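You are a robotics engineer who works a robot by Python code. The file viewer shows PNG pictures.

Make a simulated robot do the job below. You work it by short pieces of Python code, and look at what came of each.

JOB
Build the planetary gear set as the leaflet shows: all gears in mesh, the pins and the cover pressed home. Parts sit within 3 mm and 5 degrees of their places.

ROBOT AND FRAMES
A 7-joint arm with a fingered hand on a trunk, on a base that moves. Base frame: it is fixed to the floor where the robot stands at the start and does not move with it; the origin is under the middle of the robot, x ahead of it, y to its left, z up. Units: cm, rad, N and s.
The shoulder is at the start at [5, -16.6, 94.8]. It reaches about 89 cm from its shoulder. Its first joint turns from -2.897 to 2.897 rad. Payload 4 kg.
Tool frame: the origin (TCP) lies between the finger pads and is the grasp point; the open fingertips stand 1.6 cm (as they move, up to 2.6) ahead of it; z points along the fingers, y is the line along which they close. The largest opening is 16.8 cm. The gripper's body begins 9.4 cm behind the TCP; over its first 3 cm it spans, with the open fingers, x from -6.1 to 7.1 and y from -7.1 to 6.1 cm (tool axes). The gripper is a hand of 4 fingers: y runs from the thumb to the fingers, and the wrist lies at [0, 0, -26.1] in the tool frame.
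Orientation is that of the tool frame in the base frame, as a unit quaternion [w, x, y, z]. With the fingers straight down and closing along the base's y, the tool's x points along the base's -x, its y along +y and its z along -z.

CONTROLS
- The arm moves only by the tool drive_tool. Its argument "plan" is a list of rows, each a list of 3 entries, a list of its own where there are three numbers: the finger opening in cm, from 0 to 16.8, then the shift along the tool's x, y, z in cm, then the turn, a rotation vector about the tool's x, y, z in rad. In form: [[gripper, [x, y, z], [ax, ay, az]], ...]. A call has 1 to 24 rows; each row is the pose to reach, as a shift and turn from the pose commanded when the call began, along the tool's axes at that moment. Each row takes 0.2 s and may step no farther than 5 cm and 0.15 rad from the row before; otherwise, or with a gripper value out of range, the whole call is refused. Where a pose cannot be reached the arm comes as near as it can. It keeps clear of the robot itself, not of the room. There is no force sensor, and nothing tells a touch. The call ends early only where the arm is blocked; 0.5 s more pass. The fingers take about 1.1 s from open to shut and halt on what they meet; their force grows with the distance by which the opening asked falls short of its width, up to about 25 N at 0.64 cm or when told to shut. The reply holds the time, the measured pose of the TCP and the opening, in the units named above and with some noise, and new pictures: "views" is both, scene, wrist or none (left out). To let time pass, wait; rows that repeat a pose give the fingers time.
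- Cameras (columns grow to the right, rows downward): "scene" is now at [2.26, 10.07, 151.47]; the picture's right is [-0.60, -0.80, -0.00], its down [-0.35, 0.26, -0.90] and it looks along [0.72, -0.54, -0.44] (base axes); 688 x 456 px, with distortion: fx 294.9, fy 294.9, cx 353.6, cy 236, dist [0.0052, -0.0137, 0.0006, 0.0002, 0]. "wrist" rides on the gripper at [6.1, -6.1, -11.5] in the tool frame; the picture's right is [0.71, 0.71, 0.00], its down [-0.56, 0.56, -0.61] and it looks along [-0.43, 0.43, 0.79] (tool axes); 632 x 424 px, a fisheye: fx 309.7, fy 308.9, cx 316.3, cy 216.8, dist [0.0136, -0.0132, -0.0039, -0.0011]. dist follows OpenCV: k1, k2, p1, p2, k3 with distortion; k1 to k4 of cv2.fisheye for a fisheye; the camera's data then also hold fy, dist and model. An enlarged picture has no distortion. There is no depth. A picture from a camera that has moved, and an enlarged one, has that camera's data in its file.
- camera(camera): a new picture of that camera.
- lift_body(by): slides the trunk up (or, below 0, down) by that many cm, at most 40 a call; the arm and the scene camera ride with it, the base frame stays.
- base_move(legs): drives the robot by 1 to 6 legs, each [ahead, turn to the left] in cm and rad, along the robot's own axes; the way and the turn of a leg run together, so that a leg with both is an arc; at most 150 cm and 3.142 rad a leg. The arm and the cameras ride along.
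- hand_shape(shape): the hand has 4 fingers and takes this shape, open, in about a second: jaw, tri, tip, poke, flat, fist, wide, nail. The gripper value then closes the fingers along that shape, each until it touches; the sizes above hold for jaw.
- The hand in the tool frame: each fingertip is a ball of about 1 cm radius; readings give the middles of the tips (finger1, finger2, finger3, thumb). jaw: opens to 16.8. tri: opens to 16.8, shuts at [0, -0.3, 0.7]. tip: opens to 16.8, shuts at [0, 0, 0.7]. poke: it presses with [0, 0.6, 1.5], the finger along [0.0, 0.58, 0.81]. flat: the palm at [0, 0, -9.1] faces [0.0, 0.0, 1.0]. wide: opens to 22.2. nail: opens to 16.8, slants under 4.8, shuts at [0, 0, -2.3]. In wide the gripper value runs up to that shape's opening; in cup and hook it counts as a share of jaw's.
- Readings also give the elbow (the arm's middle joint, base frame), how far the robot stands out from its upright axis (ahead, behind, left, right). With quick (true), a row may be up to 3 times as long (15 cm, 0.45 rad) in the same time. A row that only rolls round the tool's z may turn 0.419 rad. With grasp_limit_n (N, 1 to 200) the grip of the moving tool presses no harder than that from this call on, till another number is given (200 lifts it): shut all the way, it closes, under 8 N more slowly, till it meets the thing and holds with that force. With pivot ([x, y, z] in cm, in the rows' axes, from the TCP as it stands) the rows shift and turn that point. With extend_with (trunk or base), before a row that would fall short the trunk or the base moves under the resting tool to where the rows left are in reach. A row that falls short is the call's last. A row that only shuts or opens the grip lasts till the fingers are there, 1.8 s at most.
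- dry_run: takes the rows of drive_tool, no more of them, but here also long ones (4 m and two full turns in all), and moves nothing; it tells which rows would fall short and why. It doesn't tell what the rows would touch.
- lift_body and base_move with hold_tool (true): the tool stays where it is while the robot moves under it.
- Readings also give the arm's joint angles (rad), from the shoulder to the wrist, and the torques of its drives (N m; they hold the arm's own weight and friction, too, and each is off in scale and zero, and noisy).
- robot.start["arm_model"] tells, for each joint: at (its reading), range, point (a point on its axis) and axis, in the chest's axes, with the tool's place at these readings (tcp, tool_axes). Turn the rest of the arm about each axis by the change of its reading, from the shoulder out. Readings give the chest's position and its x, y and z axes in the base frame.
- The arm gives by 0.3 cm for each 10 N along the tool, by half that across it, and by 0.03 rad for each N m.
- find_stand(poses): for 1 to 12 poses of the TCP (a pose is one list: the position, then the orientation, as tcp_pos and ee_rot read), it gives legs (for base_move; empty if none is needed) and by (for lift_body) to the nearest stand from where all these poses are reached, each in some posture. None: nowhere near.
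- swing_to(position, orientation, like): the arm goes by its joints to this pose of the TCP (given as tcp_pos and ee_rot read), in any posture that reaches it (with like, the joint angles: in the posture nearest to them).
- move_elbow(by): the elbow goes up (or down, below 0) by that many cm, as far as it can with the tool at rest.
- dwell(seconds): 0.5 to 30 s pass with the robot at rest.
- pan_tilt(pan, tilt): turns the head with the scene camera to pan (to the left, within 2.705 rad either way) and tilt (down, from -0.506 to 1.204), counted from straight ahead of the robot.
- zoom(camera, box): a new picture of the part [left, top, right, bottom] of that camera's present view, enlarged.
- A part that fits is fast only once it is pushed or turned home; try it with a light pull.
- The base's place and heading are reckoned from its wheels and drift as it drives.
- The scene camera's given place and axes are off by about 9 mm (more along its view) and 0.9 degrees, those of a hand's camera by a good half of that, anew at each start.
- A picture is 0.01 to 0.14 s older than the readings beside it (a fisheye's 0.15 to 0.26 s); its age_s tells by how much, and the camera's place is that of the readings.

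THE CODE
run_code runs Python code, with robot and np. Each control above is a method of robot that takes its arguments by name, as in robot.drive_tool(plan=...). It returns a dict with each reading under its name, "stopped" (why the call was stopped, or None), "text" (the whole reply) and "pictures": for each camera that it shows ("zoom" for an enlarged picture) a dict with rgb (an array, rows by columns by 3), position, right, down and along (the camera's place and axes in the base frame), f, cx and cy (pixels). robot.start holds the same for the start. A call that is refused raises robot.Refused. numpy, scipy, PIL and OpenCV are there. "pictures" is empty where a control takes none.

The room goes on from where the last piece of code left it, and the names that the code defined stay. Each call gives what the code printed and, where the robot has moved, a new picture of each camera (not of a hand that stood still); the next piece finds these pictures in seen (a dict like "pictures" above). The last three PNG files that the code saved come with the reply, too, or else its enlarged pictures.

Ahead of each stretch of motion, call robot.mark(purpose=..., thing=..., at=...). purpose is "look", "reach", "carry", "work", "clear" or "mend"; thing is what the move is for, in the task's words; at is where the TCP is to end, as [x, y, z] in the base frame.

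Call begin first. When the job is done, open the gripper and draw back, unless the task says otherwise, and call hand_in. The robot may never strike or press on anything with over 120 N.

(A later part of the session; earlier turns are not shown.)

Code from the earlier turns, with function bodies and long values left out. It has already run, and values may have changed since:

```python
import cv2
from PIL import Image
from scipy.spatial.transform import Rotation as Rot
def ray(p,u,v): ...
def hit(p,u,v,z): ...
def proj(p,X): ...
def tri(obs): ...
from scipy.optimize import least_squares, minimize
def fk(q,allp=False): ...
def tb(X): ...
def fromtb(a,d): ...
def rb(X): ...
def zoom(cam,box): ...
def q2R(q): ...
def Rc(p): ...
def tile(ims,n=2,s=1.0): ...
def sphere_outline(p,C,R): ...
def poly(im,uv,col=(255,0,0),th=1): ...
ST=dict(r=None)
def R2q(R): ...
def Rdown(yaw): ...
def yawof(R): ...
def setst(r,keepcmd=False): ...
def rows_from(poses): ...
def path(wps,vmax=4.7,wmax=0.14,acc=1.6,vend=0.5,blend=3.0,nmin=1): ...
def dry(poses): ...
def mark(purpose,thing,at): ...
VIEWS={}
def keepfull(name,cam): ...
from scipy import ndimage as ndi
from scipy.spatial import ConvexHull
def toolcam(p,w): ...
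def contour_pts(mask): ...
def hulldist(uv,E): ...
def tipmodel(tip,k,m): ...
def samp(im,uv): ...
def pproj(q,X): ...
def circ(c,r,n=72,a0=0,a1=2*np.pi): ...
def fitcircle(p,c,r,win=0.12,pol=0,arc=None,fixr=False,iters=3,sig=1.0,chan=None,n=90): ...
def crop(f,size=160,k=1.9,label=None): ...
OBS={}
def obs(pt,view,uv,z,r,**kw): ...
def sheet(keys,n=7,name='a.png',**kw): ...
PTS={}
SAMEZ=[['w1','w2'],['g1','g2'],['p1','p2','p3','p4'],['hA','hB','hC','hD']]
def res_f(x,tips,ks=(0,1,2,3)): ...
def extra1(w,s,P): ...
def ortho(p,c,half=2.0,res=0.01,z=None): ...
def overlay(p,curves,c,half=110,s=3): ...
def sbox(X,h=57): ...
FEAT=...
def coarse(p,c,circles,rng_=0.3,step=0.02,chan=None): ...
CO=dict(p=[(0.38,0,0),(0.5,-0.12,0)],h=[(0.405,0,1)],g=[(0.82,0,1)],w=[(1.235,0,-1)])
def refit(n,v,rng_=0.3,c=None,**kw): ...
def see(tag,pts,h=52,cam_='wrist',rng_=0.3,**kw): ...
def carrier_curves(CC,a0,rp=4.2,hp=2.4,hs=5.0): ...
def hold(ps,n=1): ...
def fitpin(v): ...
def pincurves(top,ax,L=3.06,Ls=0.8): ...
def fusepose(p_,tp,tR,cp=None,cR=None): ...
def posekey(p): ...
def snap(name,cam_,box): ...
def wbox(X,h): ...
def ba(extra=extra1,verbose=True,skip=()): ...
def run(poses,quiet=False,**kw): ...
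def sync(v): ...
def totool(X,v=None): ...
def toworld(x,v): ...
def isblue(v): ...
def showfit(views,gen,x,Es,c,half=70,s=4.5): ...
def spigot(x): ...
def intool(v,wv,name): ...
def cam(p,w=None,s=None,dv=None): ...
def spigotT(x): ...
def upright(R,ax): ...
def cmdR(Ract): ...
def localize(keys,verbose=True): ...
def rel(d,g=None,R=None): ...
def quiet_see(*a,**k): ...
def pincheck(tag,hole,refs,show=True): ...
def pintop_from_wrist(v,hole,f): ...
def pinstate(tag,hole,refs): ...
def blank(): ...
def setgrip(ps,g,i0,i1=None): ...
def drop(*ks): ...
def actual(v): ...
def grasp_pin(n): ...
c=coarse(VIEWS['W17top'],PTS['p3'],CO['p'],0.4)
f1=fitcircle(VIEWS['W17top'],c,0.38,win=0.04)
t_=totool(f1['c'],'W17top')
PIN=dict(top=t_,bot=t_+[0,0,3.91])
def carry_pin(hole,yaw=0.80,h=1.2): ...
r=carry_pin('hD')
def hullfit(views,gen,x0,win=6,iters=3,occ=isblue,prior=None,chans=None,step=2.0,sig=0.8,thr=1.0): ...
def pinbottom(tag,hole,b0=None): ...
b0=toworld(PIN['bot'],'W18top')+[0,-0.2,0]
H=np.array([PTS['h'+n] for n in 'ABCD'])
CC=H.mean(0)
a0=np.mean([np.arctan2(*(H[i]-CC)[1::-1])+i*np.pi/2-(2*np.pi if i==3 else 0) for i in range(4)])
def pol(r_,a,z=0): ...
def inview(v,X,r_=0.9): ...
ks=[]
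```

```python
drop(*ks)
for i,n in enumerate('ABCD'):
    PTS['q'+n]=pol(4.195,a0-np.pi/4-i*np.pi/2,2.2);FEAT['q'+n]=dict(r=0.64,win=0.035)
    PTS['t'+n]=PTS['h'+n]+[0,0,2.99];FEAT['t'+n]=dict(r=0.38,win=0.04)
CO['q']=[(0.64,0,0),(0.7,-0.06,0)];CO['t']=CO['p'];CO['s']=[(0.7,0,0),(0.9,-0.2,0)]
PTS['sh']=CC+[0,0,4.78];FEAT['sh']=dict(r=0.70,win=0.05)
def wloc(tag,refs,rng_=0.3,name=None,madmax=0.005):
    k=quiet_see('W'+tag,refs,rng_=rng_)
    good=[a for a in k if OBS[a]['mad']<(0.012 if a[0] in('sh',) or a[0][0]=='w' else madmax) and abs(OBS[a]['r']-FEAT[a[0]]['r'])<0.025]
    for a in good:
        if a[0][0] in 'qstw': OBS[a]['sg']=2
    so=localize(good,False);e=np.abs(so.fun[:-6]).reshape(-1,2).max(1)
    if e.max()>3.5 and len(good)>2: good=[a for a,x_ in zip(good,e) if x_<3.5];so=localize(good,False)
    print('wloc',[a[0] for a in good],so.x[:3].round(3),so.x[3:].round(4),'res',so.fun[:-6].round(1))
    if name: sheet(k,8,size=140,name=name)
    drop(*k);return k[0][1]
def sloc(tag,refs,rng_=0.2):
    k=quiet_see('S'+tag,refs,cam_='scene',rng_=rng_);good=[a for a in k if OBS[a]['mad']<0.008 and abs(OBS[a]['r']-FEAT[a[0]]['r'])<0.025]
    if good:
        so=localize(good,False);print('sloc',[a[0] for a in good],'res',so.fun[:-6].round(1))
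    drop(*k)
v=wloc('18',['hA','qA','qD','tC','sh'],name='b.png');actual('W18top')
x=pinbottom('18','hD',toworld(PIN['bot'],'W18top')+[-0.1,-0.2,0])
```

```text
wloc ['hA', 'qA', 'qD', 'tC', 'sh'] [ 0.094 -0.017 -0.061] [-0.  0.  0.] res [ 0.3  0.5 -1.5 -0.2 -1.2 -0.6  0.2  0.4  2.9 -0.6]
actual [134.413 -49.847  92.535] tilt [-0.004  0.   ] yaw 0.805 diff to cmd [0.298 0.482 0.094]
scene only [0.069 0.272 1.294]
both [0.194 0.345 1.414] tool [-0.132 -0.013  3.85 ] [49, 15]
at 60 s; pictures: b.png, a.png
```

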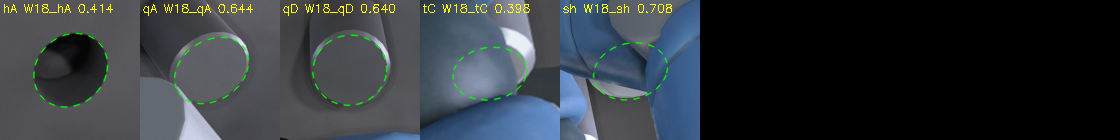

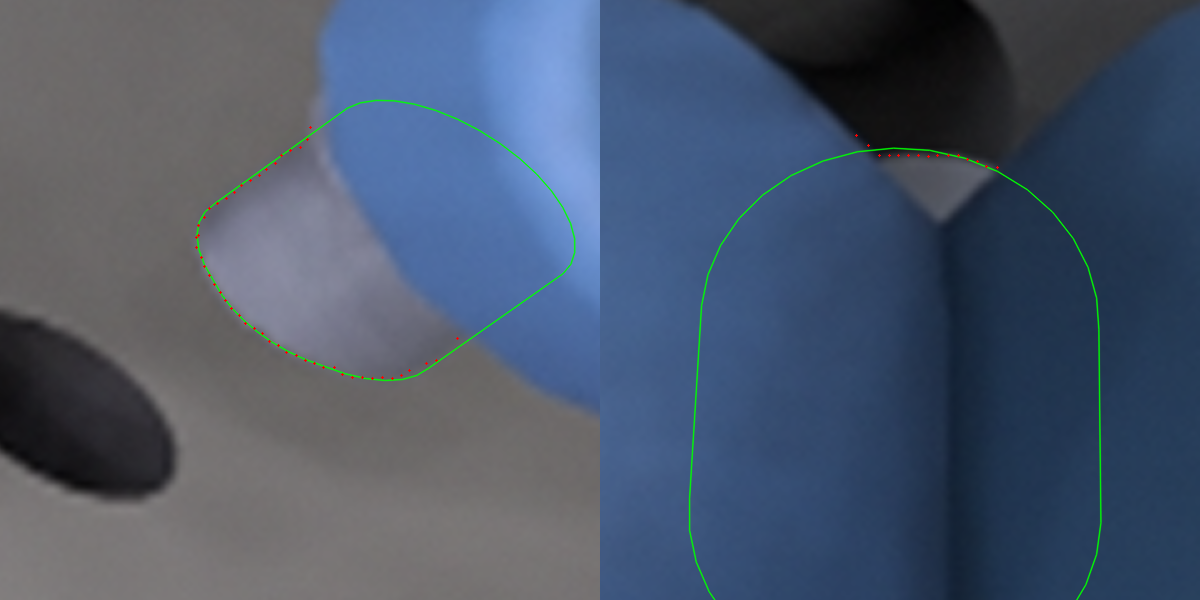

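```python
v=wloc('18',['hA','qA','qD']);actual('W18top')
ST['cR']=Rot.from_rotvec([0,0,-0.004]).as_matrix()@ST['cR']
PIN['bot']=np.array([-0.17,0.0,3.92])
b_=toworld(PIN['bot'],'W18top')
x,Es,so=hullfit(['S18'],spigot,b_,prior=lambda x:np.array([(x[2]-b_[2])/0.0005]),win=7,chans=[[0.1,-1,1.1]],thr=0.8);PIN['bot']=totool(x,'W18top');print(x-PTS['hD'],PIN['bot'])
d=PTS['hD']+[0,0,0.15]-x
mark('carry','pin',ST['cp']+d)
r=run(hold([rel(d*[0.8,0.8,0.5]),rel(d)],1))
def pincheck(tag,hole,wrefs,srefs):
    wloc(tag,wrefs);sloc(tag,srefs)
    snap('S'+tag,'scene',sbox(PTS[hole]+[0,0,1],25));v='W'+tag+'top';snap(v,'wrist',wbox(ST['p']-[0,0,1.5],55));actual(v)
    b_=toworld(PIN['bot'],v);print('bot-hole (wrist)',b_-PTS[hole])
    c=coarse(VIEWS[v],toworld(PIN['top'],v),CO['p'],0.4);f1=fitcircle(VIEWS[v],c,0.38,win=0.04);print('top in tool',totool(f1['c'],v),round(f1['r'],3))
    x,Es,so=hullfit(['S'+tag],spigot,b_,prior=lambda x:np.array([(x[2]-b_[2])/0.0005]),win=7,chans=[[0.1,-1,1.1]],thr=0.8);print('scene',x-PTS[hole],'tool',totool(x,v))
    Image.fromarray(tile([showfit(['S'+tag],spigot,x,Es,x,half=75,s=4),overlay(VIEWS[v],[circ(PTS[hole],0.41),circ(x+[0,0,0.1],0.4),circ(f1['c'],0.38)],x+[0,0,0.3],75,4)])).save('a.png')
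    return x
x=pincheck('19','hD',['hA','qA','qD'],['hA','hB'])
```

```text
wloc ['hA', 'qA', 'qD'] [ 0.084 -0.016 -0.06 ] [-0. -0. -0.] res [ 1.   0.5 -1.  -0.4 -0.7 -0.6]
actual [134.403 -49.846  92.536] tilt [-0.003  0.001] yaw 0.805 diff to cmd [-0.01   0.001  0.001]
[0.123 0.305 1.345] [-0.207 -0.028  3.92 ]
t 61.0 tcp [134.14 -50.25  91.56] err [-0.14 -0.1   0.22] rot err [-0.002  0.004  0.003] tilt [-0.004 -0.002] yaw 0.806 grip 0.86 rows 3 tq [0.92, -0.79, -11.99, -8.67, -0.09, -0.12, 0.18]
wloc ['hA', 'qA', 'qD'] [ 0.026 -0.081 -0.09 ] [-0. -0. -0.] res [ 0.9  0.3 -1.4 -0.2 -0.4 -0.3]
sloc ['hA', 'hB'] res [ 0.4  0.3 -0.4 -0.3]
actual [134.149 -50.196  91.409] tilt [-0.005 -0.   ] yaw 0.804 diff to cmd [-0.132 -0.045  0.069]
bot-hole (wrist) [-0.137 -0.048  0.219]
top in tool [-0.09  0.06  0.06] 0.384
scene [-0.039 -0.005  0.219] tool [-0.107  0.013  3.92 ]
at 61 s; pictures: scene, wrist, a.png
```

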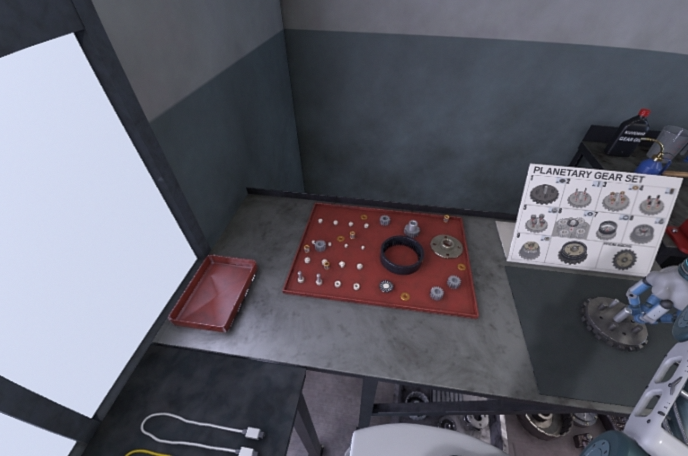

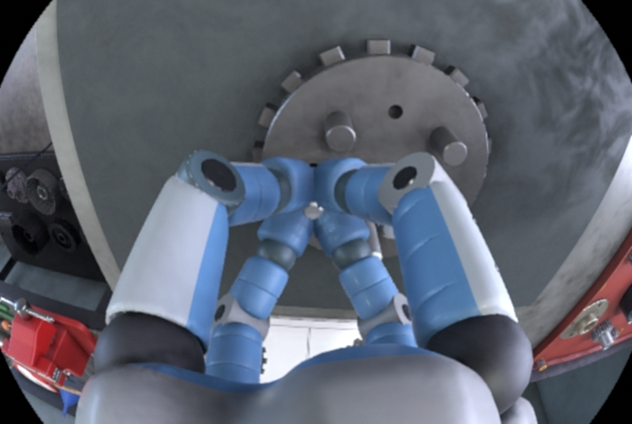

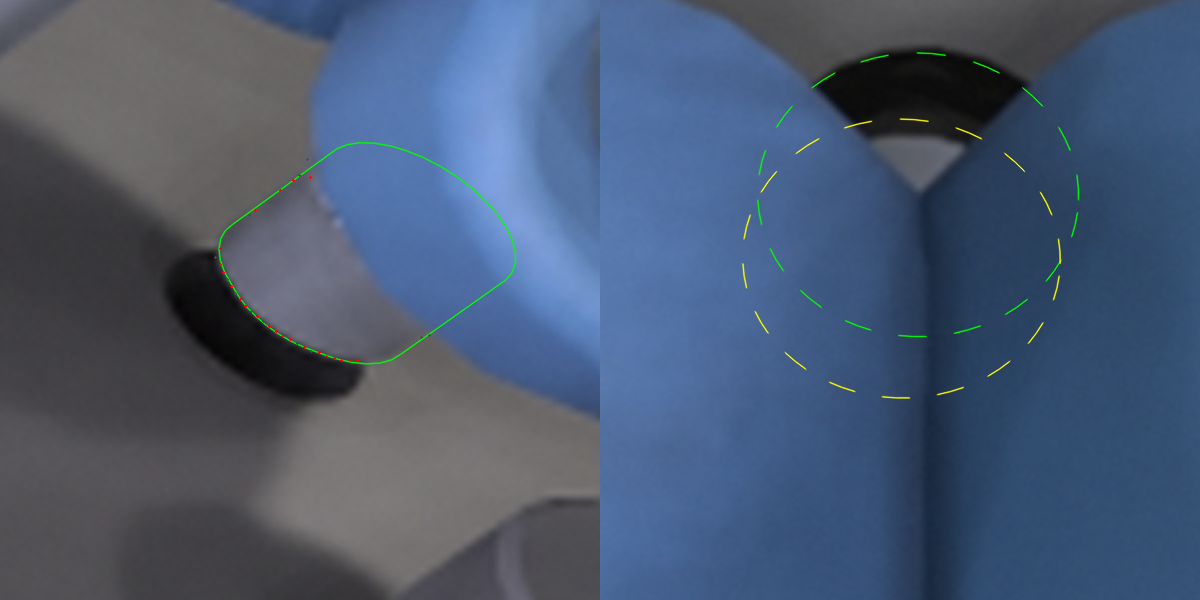

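```python
mark('work','pin',ST['cp']+[0.03,0.03,-0.85])
zfree=ST['cp'][2]-(x-PTS['hD'])[2]   # commanded z at which the end is level with the plate
r=run(hold([rel([0.03,0.03,-0.2]),rel([0.03,0.03,-0.5]),rel([0.03,0.03,-0.85])],1))
def pinstate(tag,hole,refs,h=3.0):
    wloc(tag,refs,rng_=0.4)
    v='W'+tag+'top';snap(v,'wrist',wbox(ST['p']-[0,0,1.0],55));q=cam(VIEWS[v]);ST['aR']=q['TR'];ST['ap']=q['TP']
    c=coarse(VIEWS[v],toworld(PIN['top'],v),CO['p'],0.4);f1=fitcircle(VIEWS[v],c,0.38,win=0.04)
    t=pintop_from_wrist(v,hole,f1);print('actual',q['TP'],'diff to cmd',q['TP']-ST['cp'],'pin top over hole',t,'r',round(f1['r'],3),'in tool',totool(t+PTS[hole],v))
    snap('S'+tag,'scene',sbox(PTS[hole]+[0,0,1],25));Image.fromarray(VIEWS['S'+tag]['rgb']).save('a.png');return t
t=pinstate('20','hD',['hA','qA','qD'])
```

```text
t 62.3 tcp [134.22 -50.13  90.81] err [0.04 0.04 0.25] rot err [-0.003  0.007  0.001] tilt [-0.007 -0.003] yaw 0.804 grip 0.89 rows 4 tq [0.46, -0.74, -9.67, -6.5, -0.02, 0.08, 0.15]
wloc ['hA', 'qA', 'qD'] [ 0.001  0.008 -0.06 ] [-0. -0. -0.] res [ 1.1  0.3 -1.1 -0.2 -1.1 -0.6]
actual [134.22  -50.159  90.826] diff to cmd [0.041 0.008 0.267] pin top over hole [ 0.089 -0.     3.493] r 0.387 in tool [-0.104  0.064  0.063]
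at 62 s; pictures: scene, wrist, a.png
```

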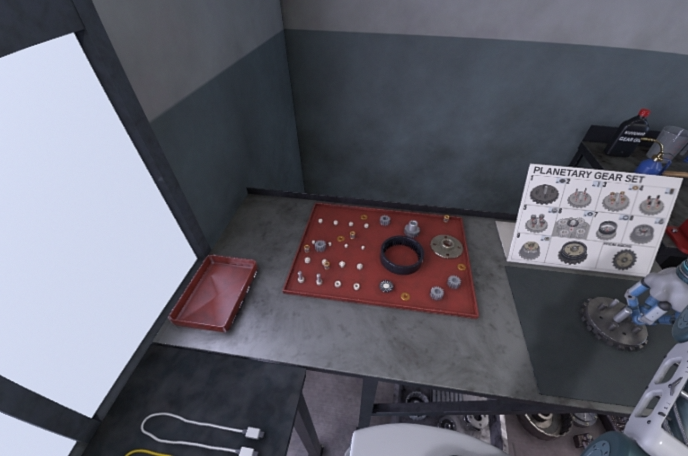

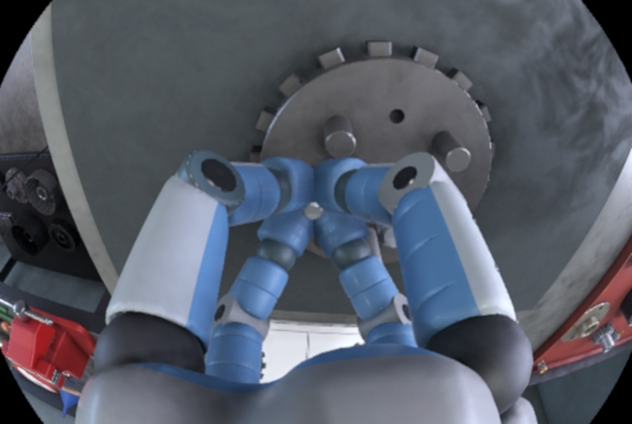

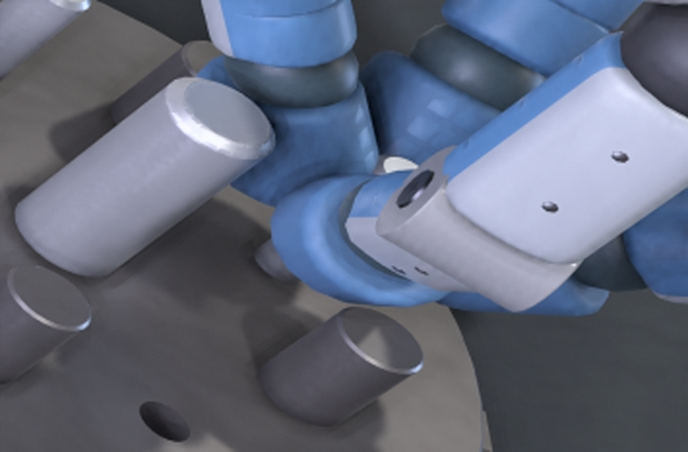

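```python
def press_pin(tag,hole,refs,t,give):
    dz=-(t[2]-2.97)-(0.95-give);dxy=-0.8*t[:2]
    mark('work','pin',ST['cp']+[*dxy,dz])
    r=run(hold([rel([*(dxy*0.7),dz/3]),rel([*dxy,2*dz/3]),rel([*dxy,dz])],1))
    t=pinstate(tag+'a',hole,refs)
    if t[2]>3.08: print('not home');return t
    up=ST['ap'][2]-ST['cp'][2]+0.24
    r=run(hold([rel([0,0,up/2]),rel([0,0,up])],1))
    return pinstate(tag+'b',hole,refs)
t=press_pin('21','hD',['hA','qA','qD'],t,0.267)
```

```text
t 63.7 tcp [134.27 -50.22  90.25] err [ 0.16 -0.05  0.9 ] rot err [-0.004  0.009  0.001] tilt [-0.009 -0.004] yaw 0.804 grip 0.87 rows 4 tq [-0.29, -0.98, -6.53, -4.22, -0.06, -0.69, 0.13]
wloc ['hA', 'qA', 'qD'] [-0.057 -0.021 -0.087] [-0. -0. -0.] res [ 0.8  0.2 -1.  -0.1 -0.6 -0.3]
actual [134.165 -50.232  90.121] diff to cmd [ 0.058 -0.066  0.768] pin top over hole [ 0.025 -0.     2.937] r 0.384 in tool [-0.059  0.006 -0.086]
t 64.8 tcp [134.14 -50.31  90.39] err [ 0.03 -0.14  0.03] rot err [0.    0.004 0.001] tilt [-0.004  0.   ] yaw 0.804 grip 0.86 rows 3 tq [-0.13, -1.72, -12.29, -8.48, -0.22, 0.49, 0.14]
wloc ['hA', 'qA', 'qD'] [-0.033  0.006 -0.146] [-0. -0. -0.] res [ 0.9  0.3 -1.1 -0.4 -0.7 -0.3]
actual [134.185 -50.215  90.185] diff to cmd [ 0.078 -0.049 -0.176] pin top over hole [ 0.04  -0.     2.904] r 0.384 in tool [-0.074  0.014  0.01 ]
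at 65 s; pictures: scene, wrist, a.png
```

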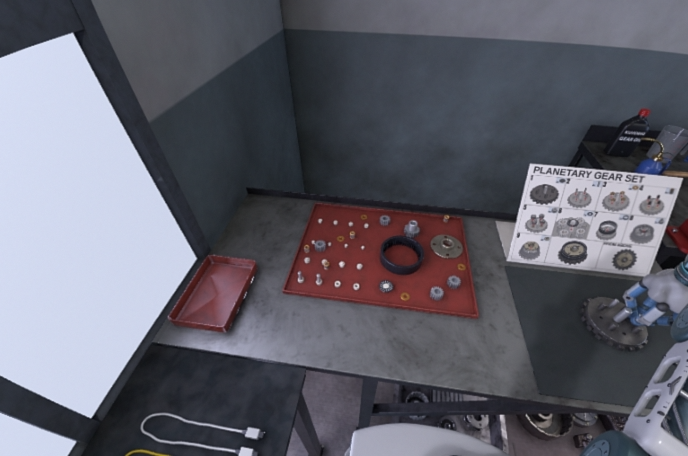

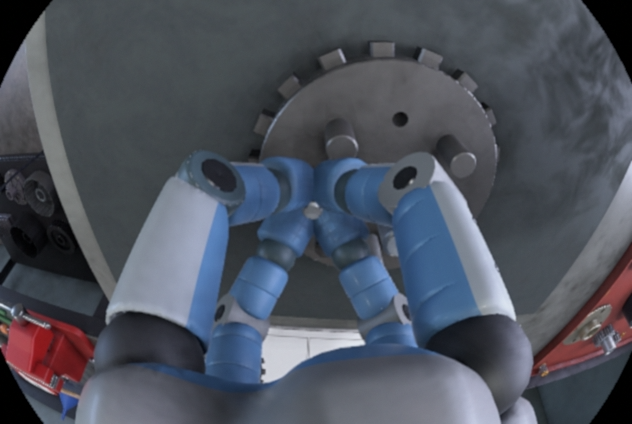

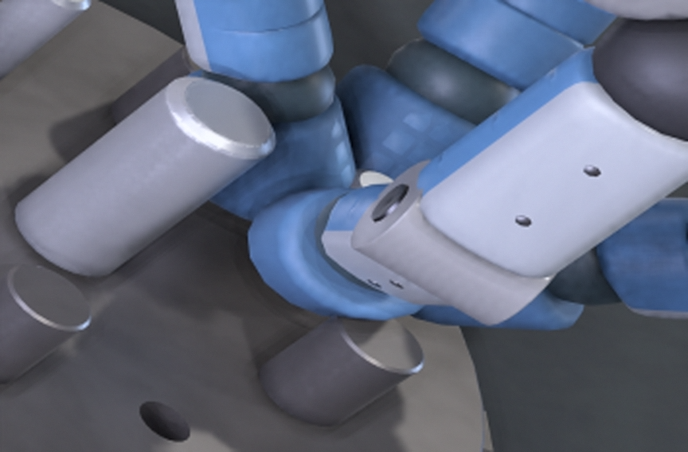

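```python
def leave_to(tgt,Rt_,thing,g_rel=1.5,g_next=2.8,zhi=97.3,lift=0.3,i0=6):
    mark('clear',thing[0],np.r_[ST['cp'][:2],zhi]);p0=ST['cp'].copy()
    r=run([rel([0,0,-0.1],g_rel),rel([0,0,lift-0.1],g_rel)],quiet=True)
    mark('reach',thing[1],tgt)
    ps=path([(np.r_[p0[:2],zhi],None,g_rel),(np.r_[tgt[:2],max(zhi,tgt[2]+3)],Rt_,g_rel),(tgt,Rt_,g_rel)],blend=3.5)
    return run(hold(setgrip(ps,g_next,i0)))
r=leave_to(PTS['p2']+[0,0.15,3.3],Rdown(0.705),('pin','pin'))
k=see('W22',['p2','p1','w1'],rng_=0.5)
snap('W22a','wrist',[180,110,400,330]);snap('W22b','wrist',[230,220,420,400])
sheet(k,5,name='b.png');Image.fromarray(tile([VIEWS['W22a']['rgb'],VIEWS['W22b']['rgb']])).save('a.png')
```

```text
t 71.5 tcp [218.03 -58.09  92.53] err [ 0.06 -0.37  0.06] rot err [-0.     0.006 -0.001] tilt [-0.006 -0.   ] yaw 0.704 grip 2.68 rows 24 tq [0.82, -1.13, -12.05, -8.42, -0.15, -0.1, 0.17]
p2 d [-0.005 -0.126] r 0.376 mad 0.001
p1 d [-0.003 -0.137] r 0.381 mad 0.007
w1 d [-0.226 -0.137] r 1.230 mad 0.010
at 72 s; pictures: scene, wrist, b.png, a.png
```

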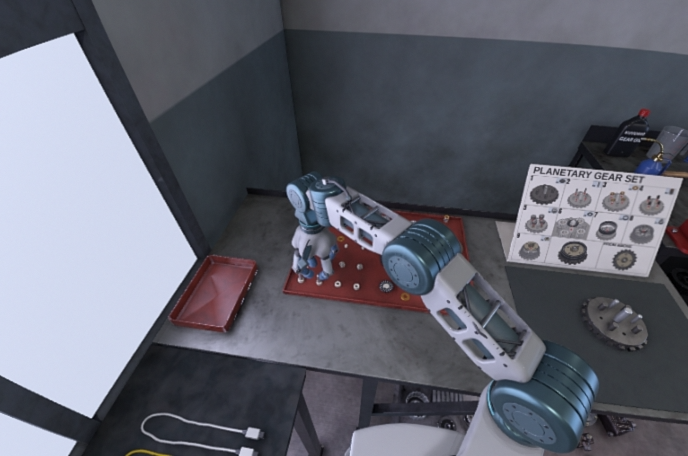

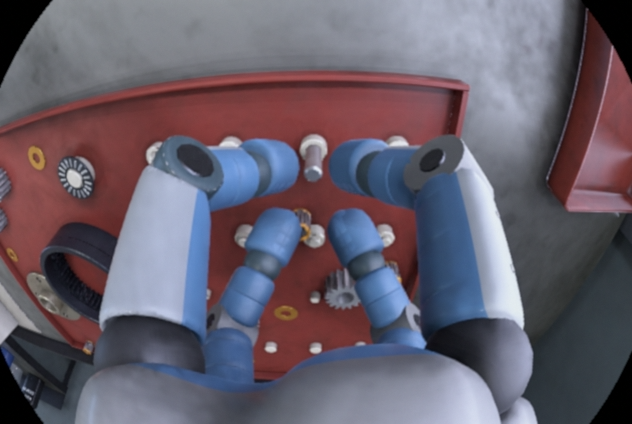

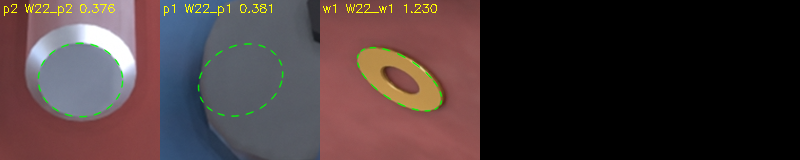

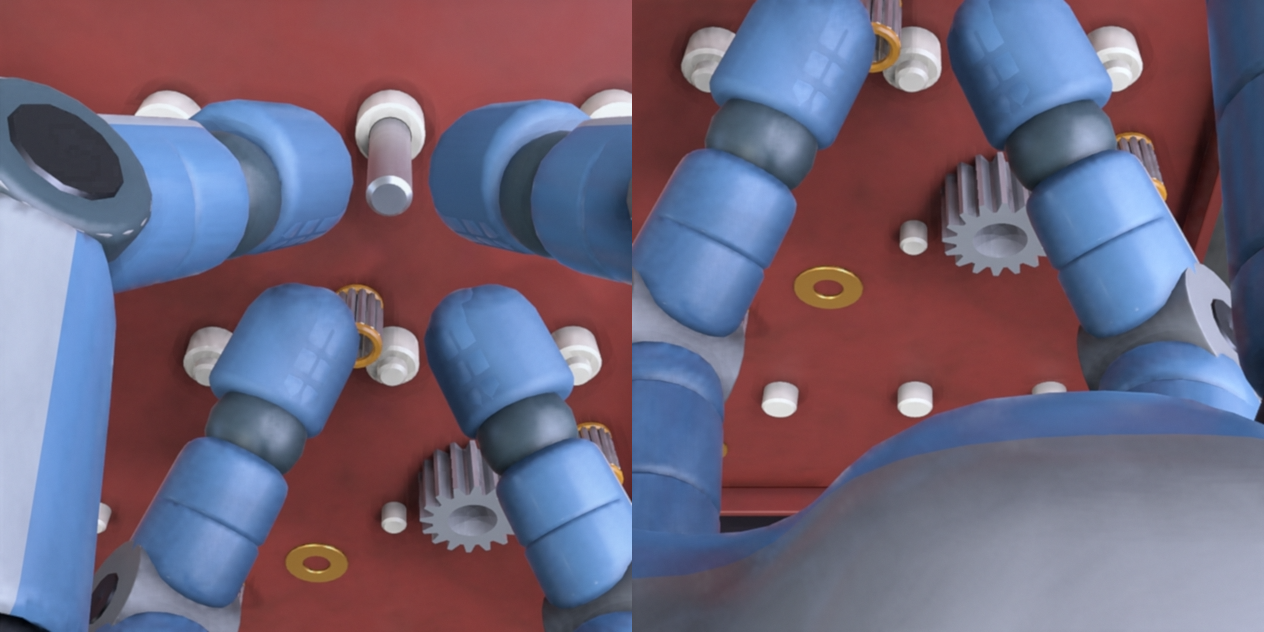

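```python
drop(('p1','W22_p1'));OBS[('w1','W22_w1')]['sg']=3
for n in ('w3','w4'): FEAT[n]=FEAT['w1']
zt=PTS['w1'][2]
PTS['w3']=hit(cam(VIEWS['T4a']),334,91,zt);PTS['w4']=hit(cam(VIEWS['T4b']),58,49,zt)
k=[refit('w3','T4a'),refit('w4','T4b')]+see('W22',['w3'],rng_=0.5);OBS[k[-1]]['sg']=2
SAMEZ[0]+=['w3','w4']
for a in [a for a in OBS if a[1].startswith('W17')]: OBS[a]['sg']=3
so=ba(verbose=False);actual('W22_p2');sheet(k,5,name='b.png')
for i,n in enumerate('ABCD'): print(PTS['h'+n]-H[i])
GP=np.array([-0.05,0.08,0.0])
r=grasp_pin('p2')
wloc('23',['w1','w3'],rng_=0.5,name='b.png');snap('W23top','wrist',wbox(ST['p']-[0,0,1],55));actual('W23top')
c=coarse(VIEWS['W23top'],PTS['p2'],CO['p'],0.4);f1=fitcircle(VIEWS['W23top'],c,0.38,win=0.04);t_=totool(f1['c'],'W23top');print('top moved',f1['c']-PTS['p2'],'in tool',t_,f1['r'],'base',totool(PTS['p2']-[0,0,3.9],'W23top'))
Image.fromarray(VIEWS['W23top']['rgb']).save('a.png')
```

```text
w3 d [ 0.012 -0.078] r 1.235 mad 0.007
w4 d [ 0.02  -0.063] r 1.240 mad 0.008
w3 d [-0.02  -0.325] r 1.252 mad 0.007
w [ 0.037  0.096  0.042  0.     0.003 -0.002] +- [0.105 0.107 0.233 0.001 0.001 0.001] s [ 0.545  0.75   0.879 -0.008  0.014  0.006]
rms 0.3 bad []
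actual [218.057 -57.946  92.395] tilt [-0.005  0.001] yaw 0.704 diff to cmd [ 0.088 -0.229 -0.073]
[ 0.003 -0.005 -0.004]
[ 0.004 -0.007 -0.003]
[ 0.002 -0.007 -0.003]
[ 0.001 -0.006 -0.003]
t 73.8 tcp [217.9  -57.67  89.2 ] err [-0.1   0.14  0.05] rot err [-0.     0.006 -0.001] tilt [-0.006 -0.   ] yaw 0.704 grip 0.22 rows 5 tq [0.58, -1.03, -11.7, -8.36, 0.03, 0.22, 0.1]
[[1.32, -0.02, 0.69], [-0.03, 1.3, 0.81], [-1.23, -0.03, 0.66], [-0.02, -1.15, 0.67]]
wloc ['w3'] [-0.026  0.014 -0.017] [ 0.  0. -0.] res [-0.1 -0.1]
actual [217.834 -57.65   89.125] tilt [-0.005 -0.   ] yaw 0.704 diff to cmd [-0.167  0.155 -0.026]
top moved [-0.106  0.285  0.   ] in tool [ 0.08   0.02  -0.026] 0.3854704302577273 base [-0.009  0.318  3.874]
at 74 s; pictures: scene, wrist, b.png, a.png
```

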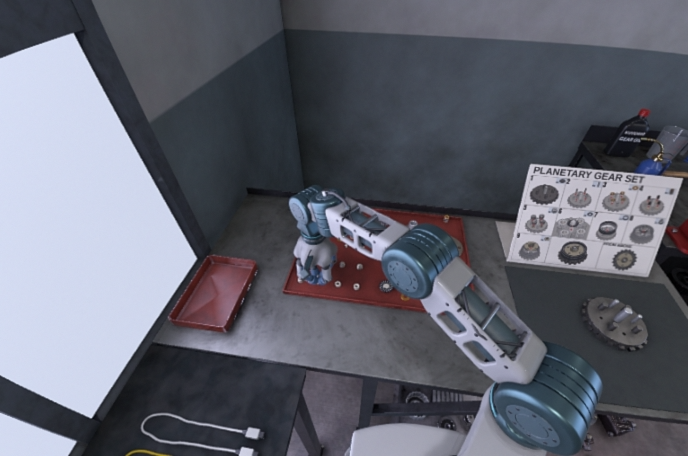

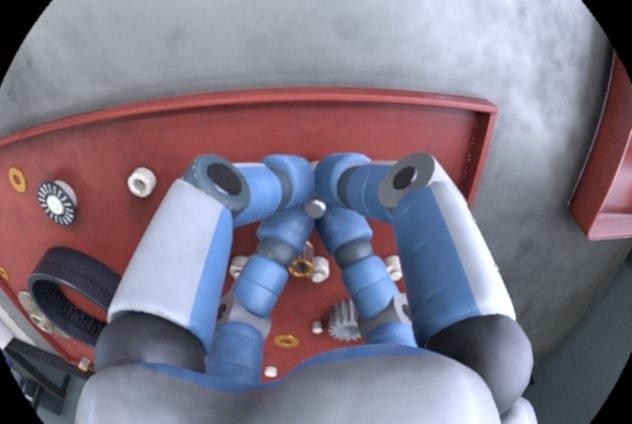

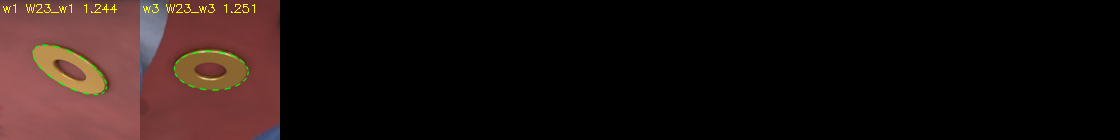

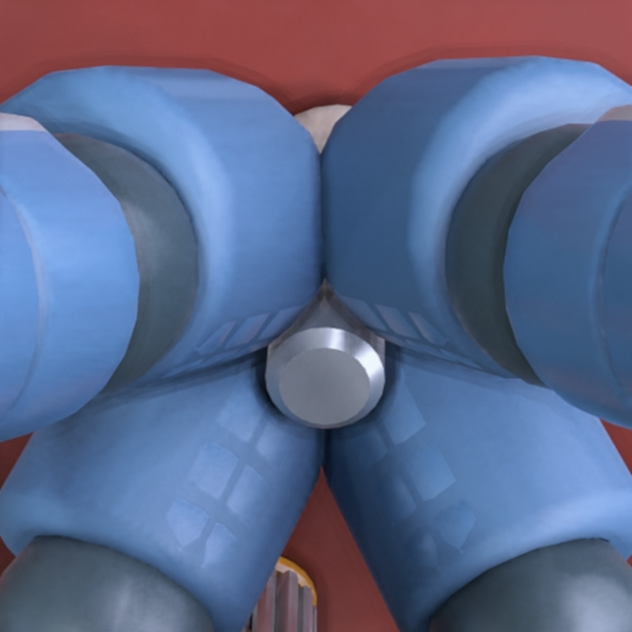

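```python
PIN=dict(top=np.array([0.0,0.08,0.0]),bot=np.array([-0.08,0.1,3.9]))
def carry_pin(hole,yaw=0.80,h=1.0,fix=(0,0),pre=(-0.15,-0.3,-0.12)):
    Rg=Rdown(yaw);tgt=PTS[hole]+[0,0,h]-Rg@PIN['bot']+pre;Rc_=Rdown(yaw+0.003)
    mark('carry','pin',tgt);p0=ST['cp']+[*fix,0]
    hi=np.r_[tgt[:2],98.0]
    ps=[(p0+[0,0,0.1],ST['cR'],0)]+path([(p0+[0,0,1.3],None,0,0.9),(np.r_[p0[:2],97.5],None,0),(hi,Rc_,0),(tgt+[0,0,1.5],Rc_,0),(tgt,Rc_,0,1.2)],blend=3)
    return run(hold(ps),grasp_limit_n=25)
r=carry_pin('hB',fix=(0.08,-0.13));print(r['fingertips'])
x=pincheck('24','hB',['hA','qA','qD'],['hA','hB'])
```

```text
t 80.1 tcp [142.05 -51.06  92.2 ] err [0.13 0.01 0.15] rot err [ 0.001  0.007 -0.002] tilt [-0.007  0.001] yaw 0.801 grip 0.26 rows 26 tq [0.79, -0.55, -11.57, -8.74, 0.08, -0.01, 0.15]
[[1.18, -0.12, 0.63], [0.04, 1.28, 0.65], [-1.01, -0.04, 0.69], [0.03, -0.98, 0.7]]
wloc ['hA', 'qA', 'qD'] [-0.075  0.029 -0.051] [-0.  0.  0.] res [-0.1  0.4 -0.1 -0.4  0.1 -0.5]
sloc ['hA', 'hB'] res [ 0.4  0.2 -0.5 -0.2]
actual [141.926 -50.949  92.103] tilt [-0.007  0.   ] yaw 0.800 diff to cmd [0.007 0.12  0.056]
bot-hole (wrist) [-0.17  -0.18   0.936]
top in tool [ 0.011  0.242 -0.001] 0.384
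scene [-0.086 -0.233  0.936] tool [-0.06   0.197  3.899]
at 80 s; pictures: scene, wrist, a.png
```

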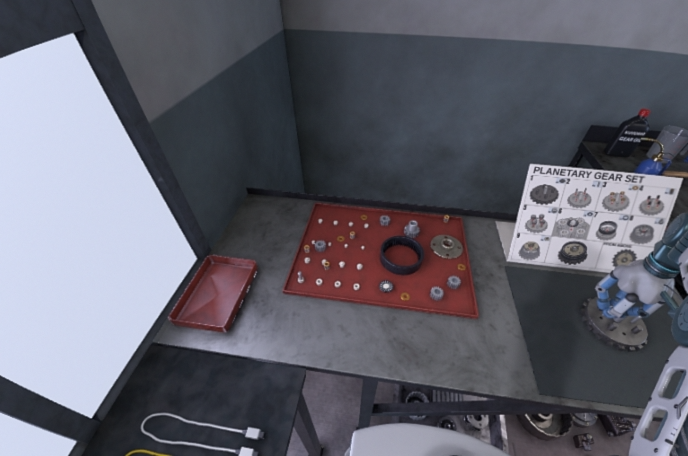

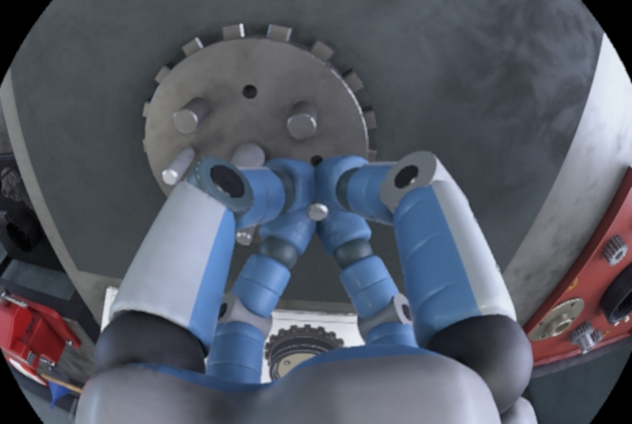

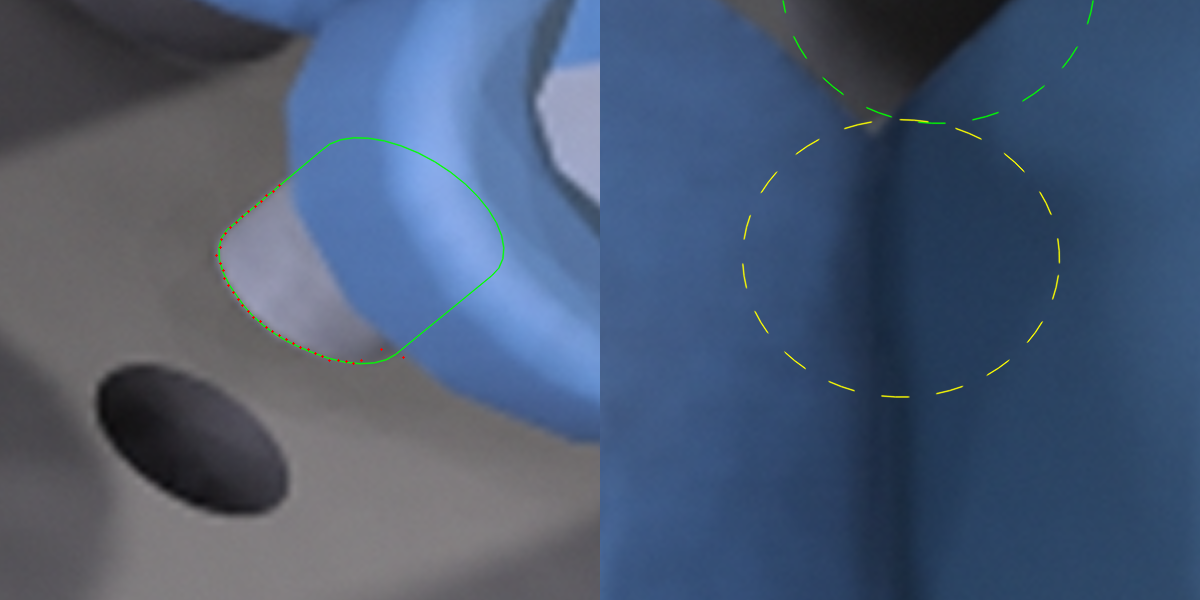

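```python
PIN['top']=np.array([0.011,0.242,0.0]);PIN['bot']=totool(x,'W24top')
d=PTS['hB']+[0,0,0.12]-x
mark('carry','pin',ST['cp']+d)
r=run(hold([rel(d*[0.8,0.8,0.5]),rel(d)],1))
x=pincheck('25','hB',['hA','qA','qD','tD'],['hA'])
```

```text
t 81.2 tcp [142.   -50.88  91.41] err [-0.01 -0.16  0.12] rot err [ 0.001  0.007 -0.002] tilt [-0.007  0.001] yaw 0.801 grip 0.26 rows 3 tq [0.78, -0.66, -11.59, -8.62, 0.05, 0.02, 0.15]
wloc ['hA', 'qA', 'qD', 'tD'] [ 0.024  0.017 -0.054] [-0. -0. -0.] res [ 0.3  0.7 -0.5 -1.   1.7 -0.8 -2.2  0.3]
sloc ['hA'] res [0.  0.1]
actual [142.017 -50.833  91.326] tilt [-0.007  0.001] yaw 0.800 diff to cmd [ 0.004 -0.117  0.039]
bot-hole (wrist) [ 0.004 -0.112  0.159]
top in tool [0.01  0.236 0.   ] 0.384
scene [ 0.061 -0.042  0.159] tool [0.03  0.188 3.899]
at 81 s; pictures: scene, wrist, a.png
```

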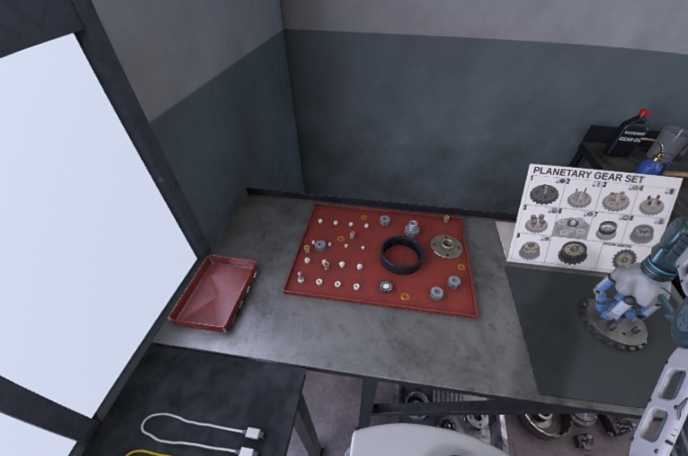

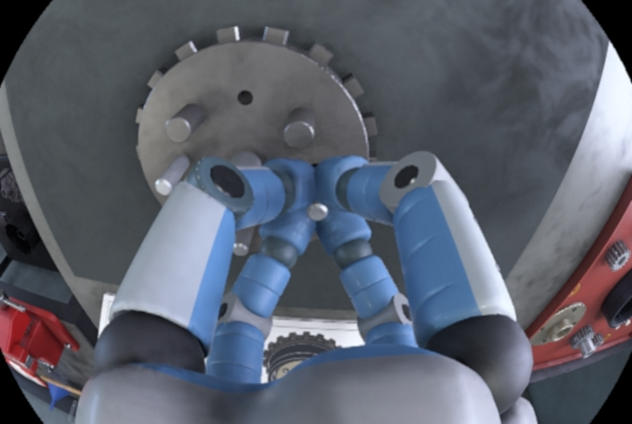

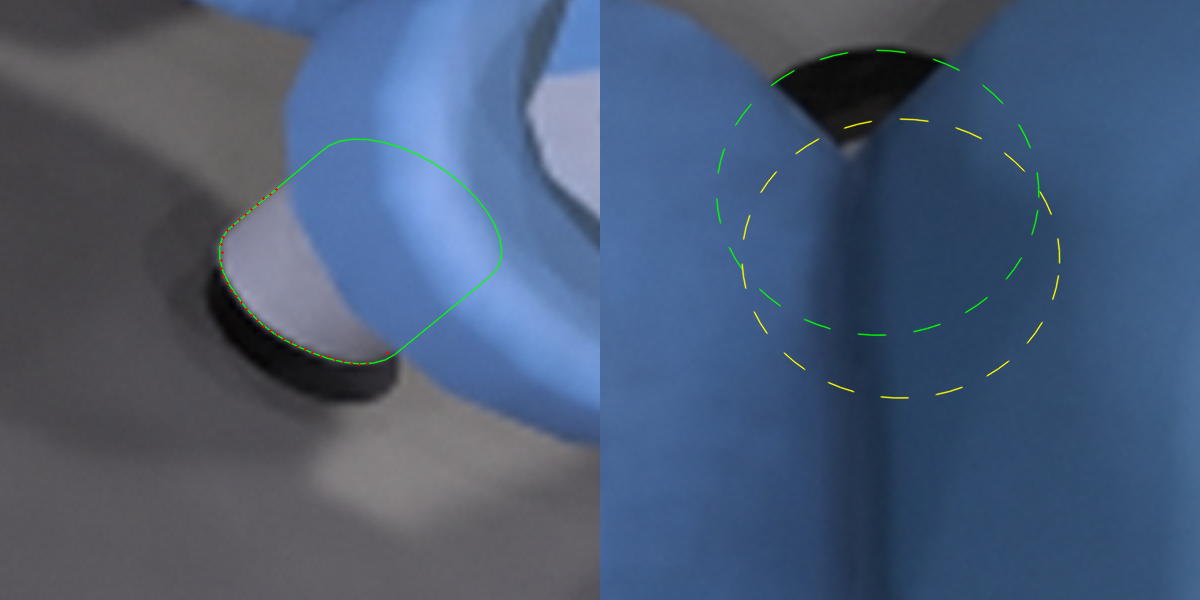

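```python
def enter_pin(tag,hole,refs,dxy,h):
    mark('work','pin',ST['cp']+[*dxy,-h-0.65])
    r=run(hold([rel([*dxy,-h]),rel([*dxy,-h-0.3]),rel([*dxy,-h-0.65])],1))
    t=pinstate(tag,hole,refs);return t,ST['ap'][2]-ST['cp'][2]
t,give=enter_pin('26','hB',['hA','qA','qD'],(-0.03,0.08),0.16)
if t[2]<3.7 and give<0.42: t=press_pin('27','hB',['hA','qA','qD'],t,give)
```

```text
t 82.6 tcp [141.98 -50.97  90.88] err [-0.01 -0.22  0.36] rot err [-0.004  0.005 -0.002] tilt [-0.005 -0.004] yaw 0.801 grip 0.29 rows 4 tq [-0.14, -1.43, -9.2, -6.32, -0.33, 0.38, 0.15]
wloc ['hA', 'qA', 'qD'] [ 0.023  0.111 -0.056] [-0.  0. -0.] res [-0.1  0.4  0.3 -0.5 -0.1 -0.5]
actual [141.982 -50.801  90.748] diff to cmd [-0.005 -0.048  0.232] pin top over hole [0.108 0.003 3.624] r 0.387 in tool [ 0.08   0.216 -0.143]
t 83.6 tcp [142.03 -50.87  90.11] err [ 0.13 -0.11  0.97] rot err [-0.011  0.006 -0.002] tilt [-0.006 -0.011] yaw 0.801 grip 0.36 rows 4 tq [0.04, -1.65, -4.52, -1.57, -0.51, 0.42, 0.17]
wloc ['hA', 'qA', 'qD'] [-0.07  -0.016 -0.089] [-0. -0.  0.] res [-0.1  0.2 -0.3 -0.3  0.3 -0.2]
actual [141.913 -50.801  90.028] diff to cmd [ 0.013 -0.045  0.884] pin top over hole [0.024 0.    2.973] r 0.387 in tool [ 0.066  0.208 -0.211]
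t 84.3 tcp [141.97 -50.85  90.31] err [ 0.07 -0.09  0.04] rot err [-0.002 -0.001 -0.004] tilt [ 0.001 -0.002] yaw 0.799 grip 0.41 rows 3 tq [-0.47, -0.88, -12.46, -8.48, -0.16, 1.0, 0.09]
wloc ['hA', 'qA', 'qD'] [ 0.005  0.041 -0.144] [-0. -0.  0.] res [-0.1  0.7  0.2 -0.9  0.1 -0.7]
actual [141.912 -50.801  90.043] diff to cmd [ 0.012 -0.045 -0.225] pin top over hole [0.042 0.001 2.964] r 0.386 in tool [ 0.082  0.22  -0.188]
at 84 s; pictures: scene, wrist, a.png
```

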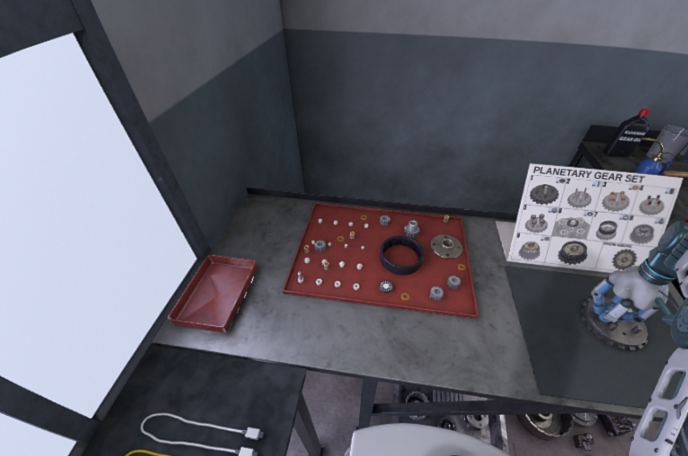

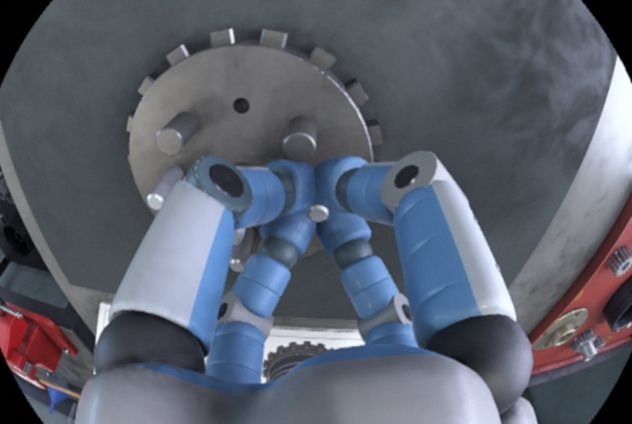

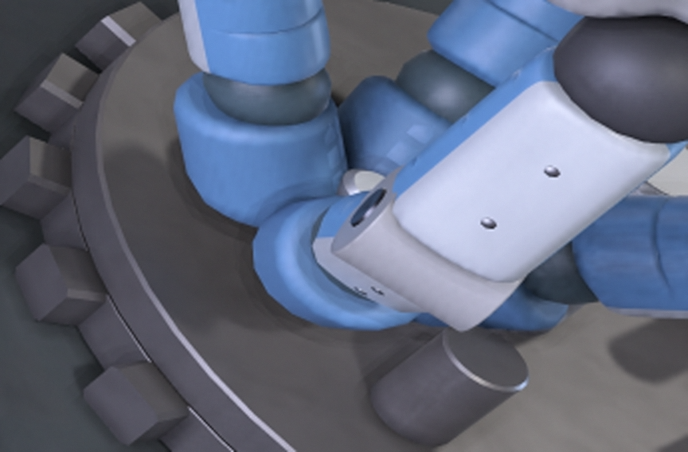

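```python
r=leave_to(PTS['p1']+[-0.05,0.25,3.3],Rdown(0.705),('pin','pin'))
wloc('28',['p1','w3','w1'],rng_=0.5,name='b.png');actual('W28_p1')
snap('W28a','wrist',[180,110,400,330]);snap('W28b','wrist',[200,220,420,400])
snap('S28','scene',sbox(CC+[0,0,1],40))
Image.fromarray(tile([VIEWS['W28a']['rgb'],VIEWS['W28b']['rgb']])).save('a.png');Image.fromarray(VIEWS['S28']['rgb']).save('c.png')
```

```text
t 90.4 tcp [223.47 -58.2   92.22] err [ 0.07 -0.15 -0.23] rot err [-0.002  0.006  0.004] tilt [-0.006 -0.002] yaw 0.709 grip 2.75 rows 24 tq [0.9, -1.06, -12.27, -8.73, -0.11, -0.13, 0.2]
wloc ['p1', 'w1'] [-0.076  0.118  0.044] [ 0.     0.001 -0.   ] res [-0.  -0.1 -0.2  0.1]
actual [223.413 -57.985  92.212] tilt [-0.005 -0.003] yaw 0.708 diff to cmd [ 0.017  0.064 -0.243]
at 90 s; pictures: scene, wrist, b.png, a.png, c.png
```

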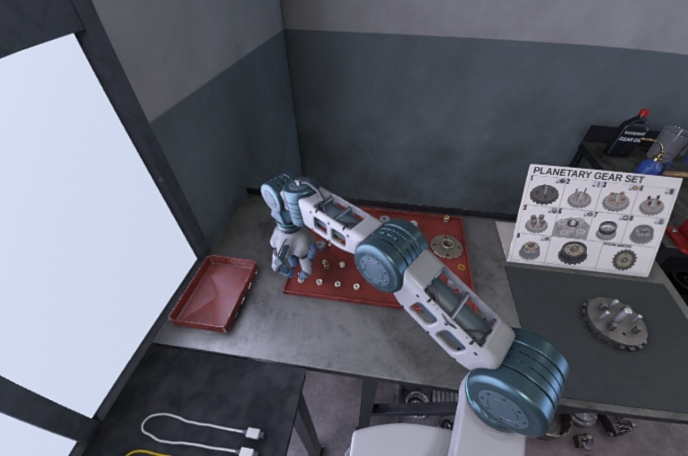

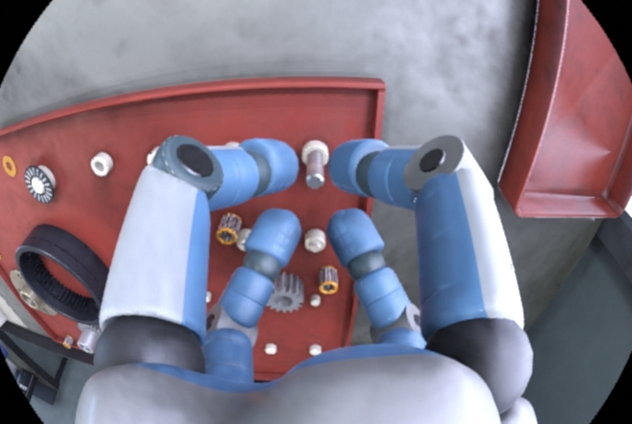

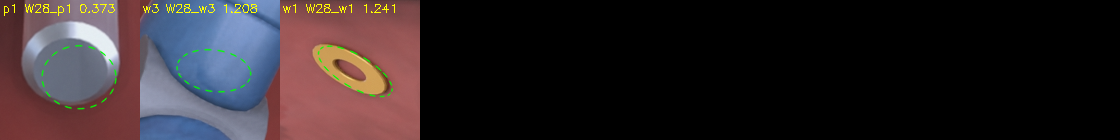

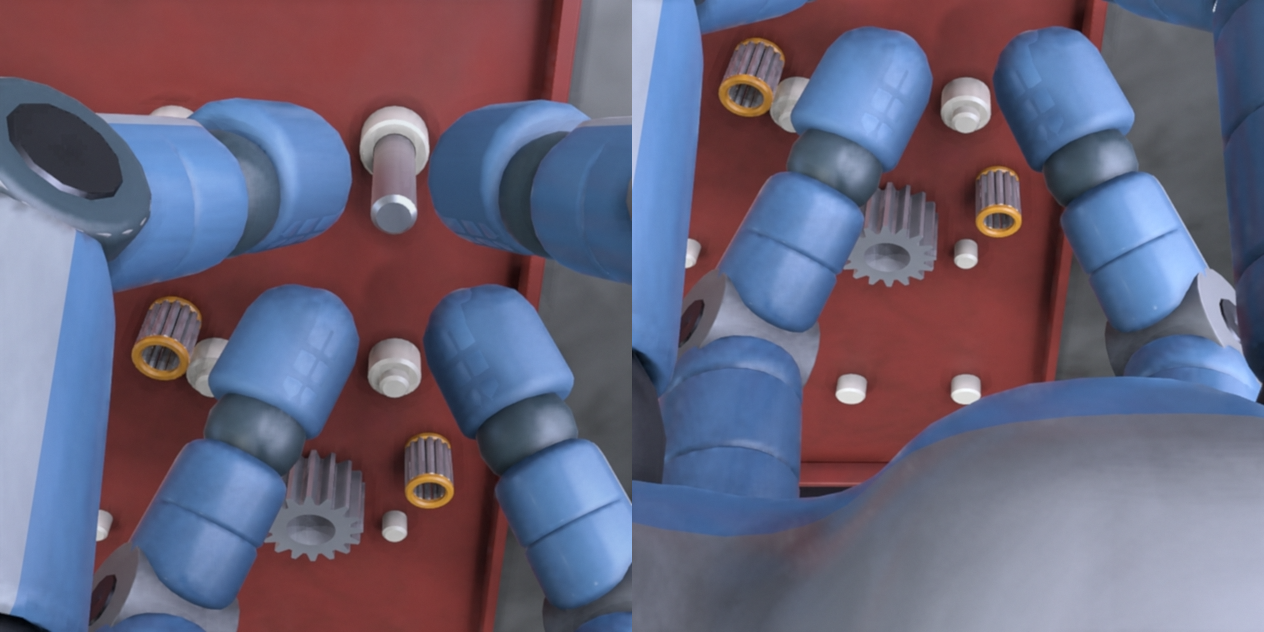

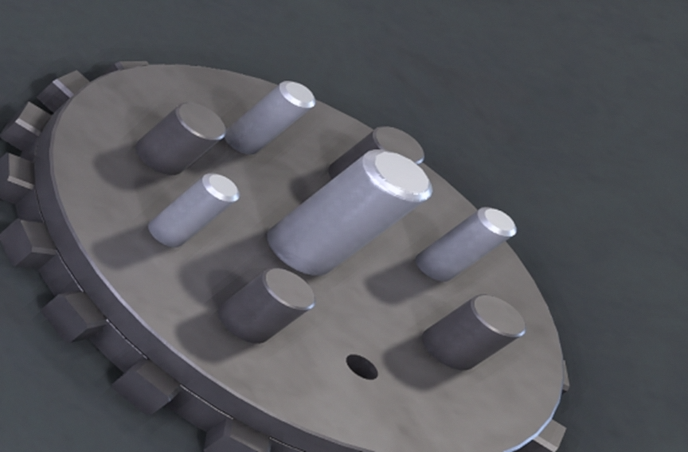

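```python
def grasp_pin(n,pre=(0.1,-0.15,-0.0)):
    tgt=PTS[n]-ST['aR']@GP+pre
    mark('reach','pin',tgt)
    ps=path([(tgt,None,None,1.5)]);ps+=[(tgt,ST['cR'],0)]*2
    r=run(ps,grasp_limit_n=7);print(r['fingertips']);return r
r=grasp_pin('p1')
wloc('29',['w1','w3'],rng_=0.5,name='b.png');snap('W29top','wrist',wbox(ST['p']-[0,0,1],55));actual('W29top')
c=coarse(VIEWS['W29top'],PTS['p1'],CO['p'],0.4);f1=fitcircle(VIEWS['W29top'],c,0.38,win=0.04);t_=totool(f1['c'],'W29top');print('top moved',f1['c']-PTS['p1'],'in tool',t_,f1['r'],'base',totool(PTS['p1']-[0,0,3.9],'W29top'))
Image.fromarray(VIEWS['W29top']['rgb']).save('a.png')
```

```text
t 92.8 tcp [223.6  -58.47  89.2 ] err [ 0.07 -0.11  0.05] rot err [-0.004  0.005  0.004] tilt [-0.005 -0.004] yaw 0.709 grip 0.36 rows 5 tq [0.34, -0.24, -12.1, -9.08, -0.08, -0.23, 0.17]
[[1.29, -0.04, 0.66], [-0.03, 1.43, 0.71], [-1.22, 0.03, 0.7], [-0.03, -1.01, 0.73]]
Traceback (most recent call last):
  File "code66", line 8, in <module>
    wloc('29',['w1','w3'],rng_=0.5,name='b.png');snap('W29top','wrist',wbox(ST['p']-[0,0,1],55));actual('W29top')
    ~~~~^^^^^^^^^^^^^^^^^^^^^^^^^^^^^^^^^^^^^^^^
  File "code56", line 13, in wloc
    so=localize(good,False);e=np.abs(so.fun[:-6]).reshape(-1,2).max(1)
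  File "code45", line 5, in localize
    p0=OBS[keys[0]]['p'];w_=p0['cam']=='wrist';sdv=np.array([0.08]*3+[0.001]*3 if w_ else [0.03]*3+[0.0006]*3)
           ~~~~^^^
IndexError: list index out of range
at 93 s; pictures: scene, wrist, 282_zoom.png, 283_zoom.png
```

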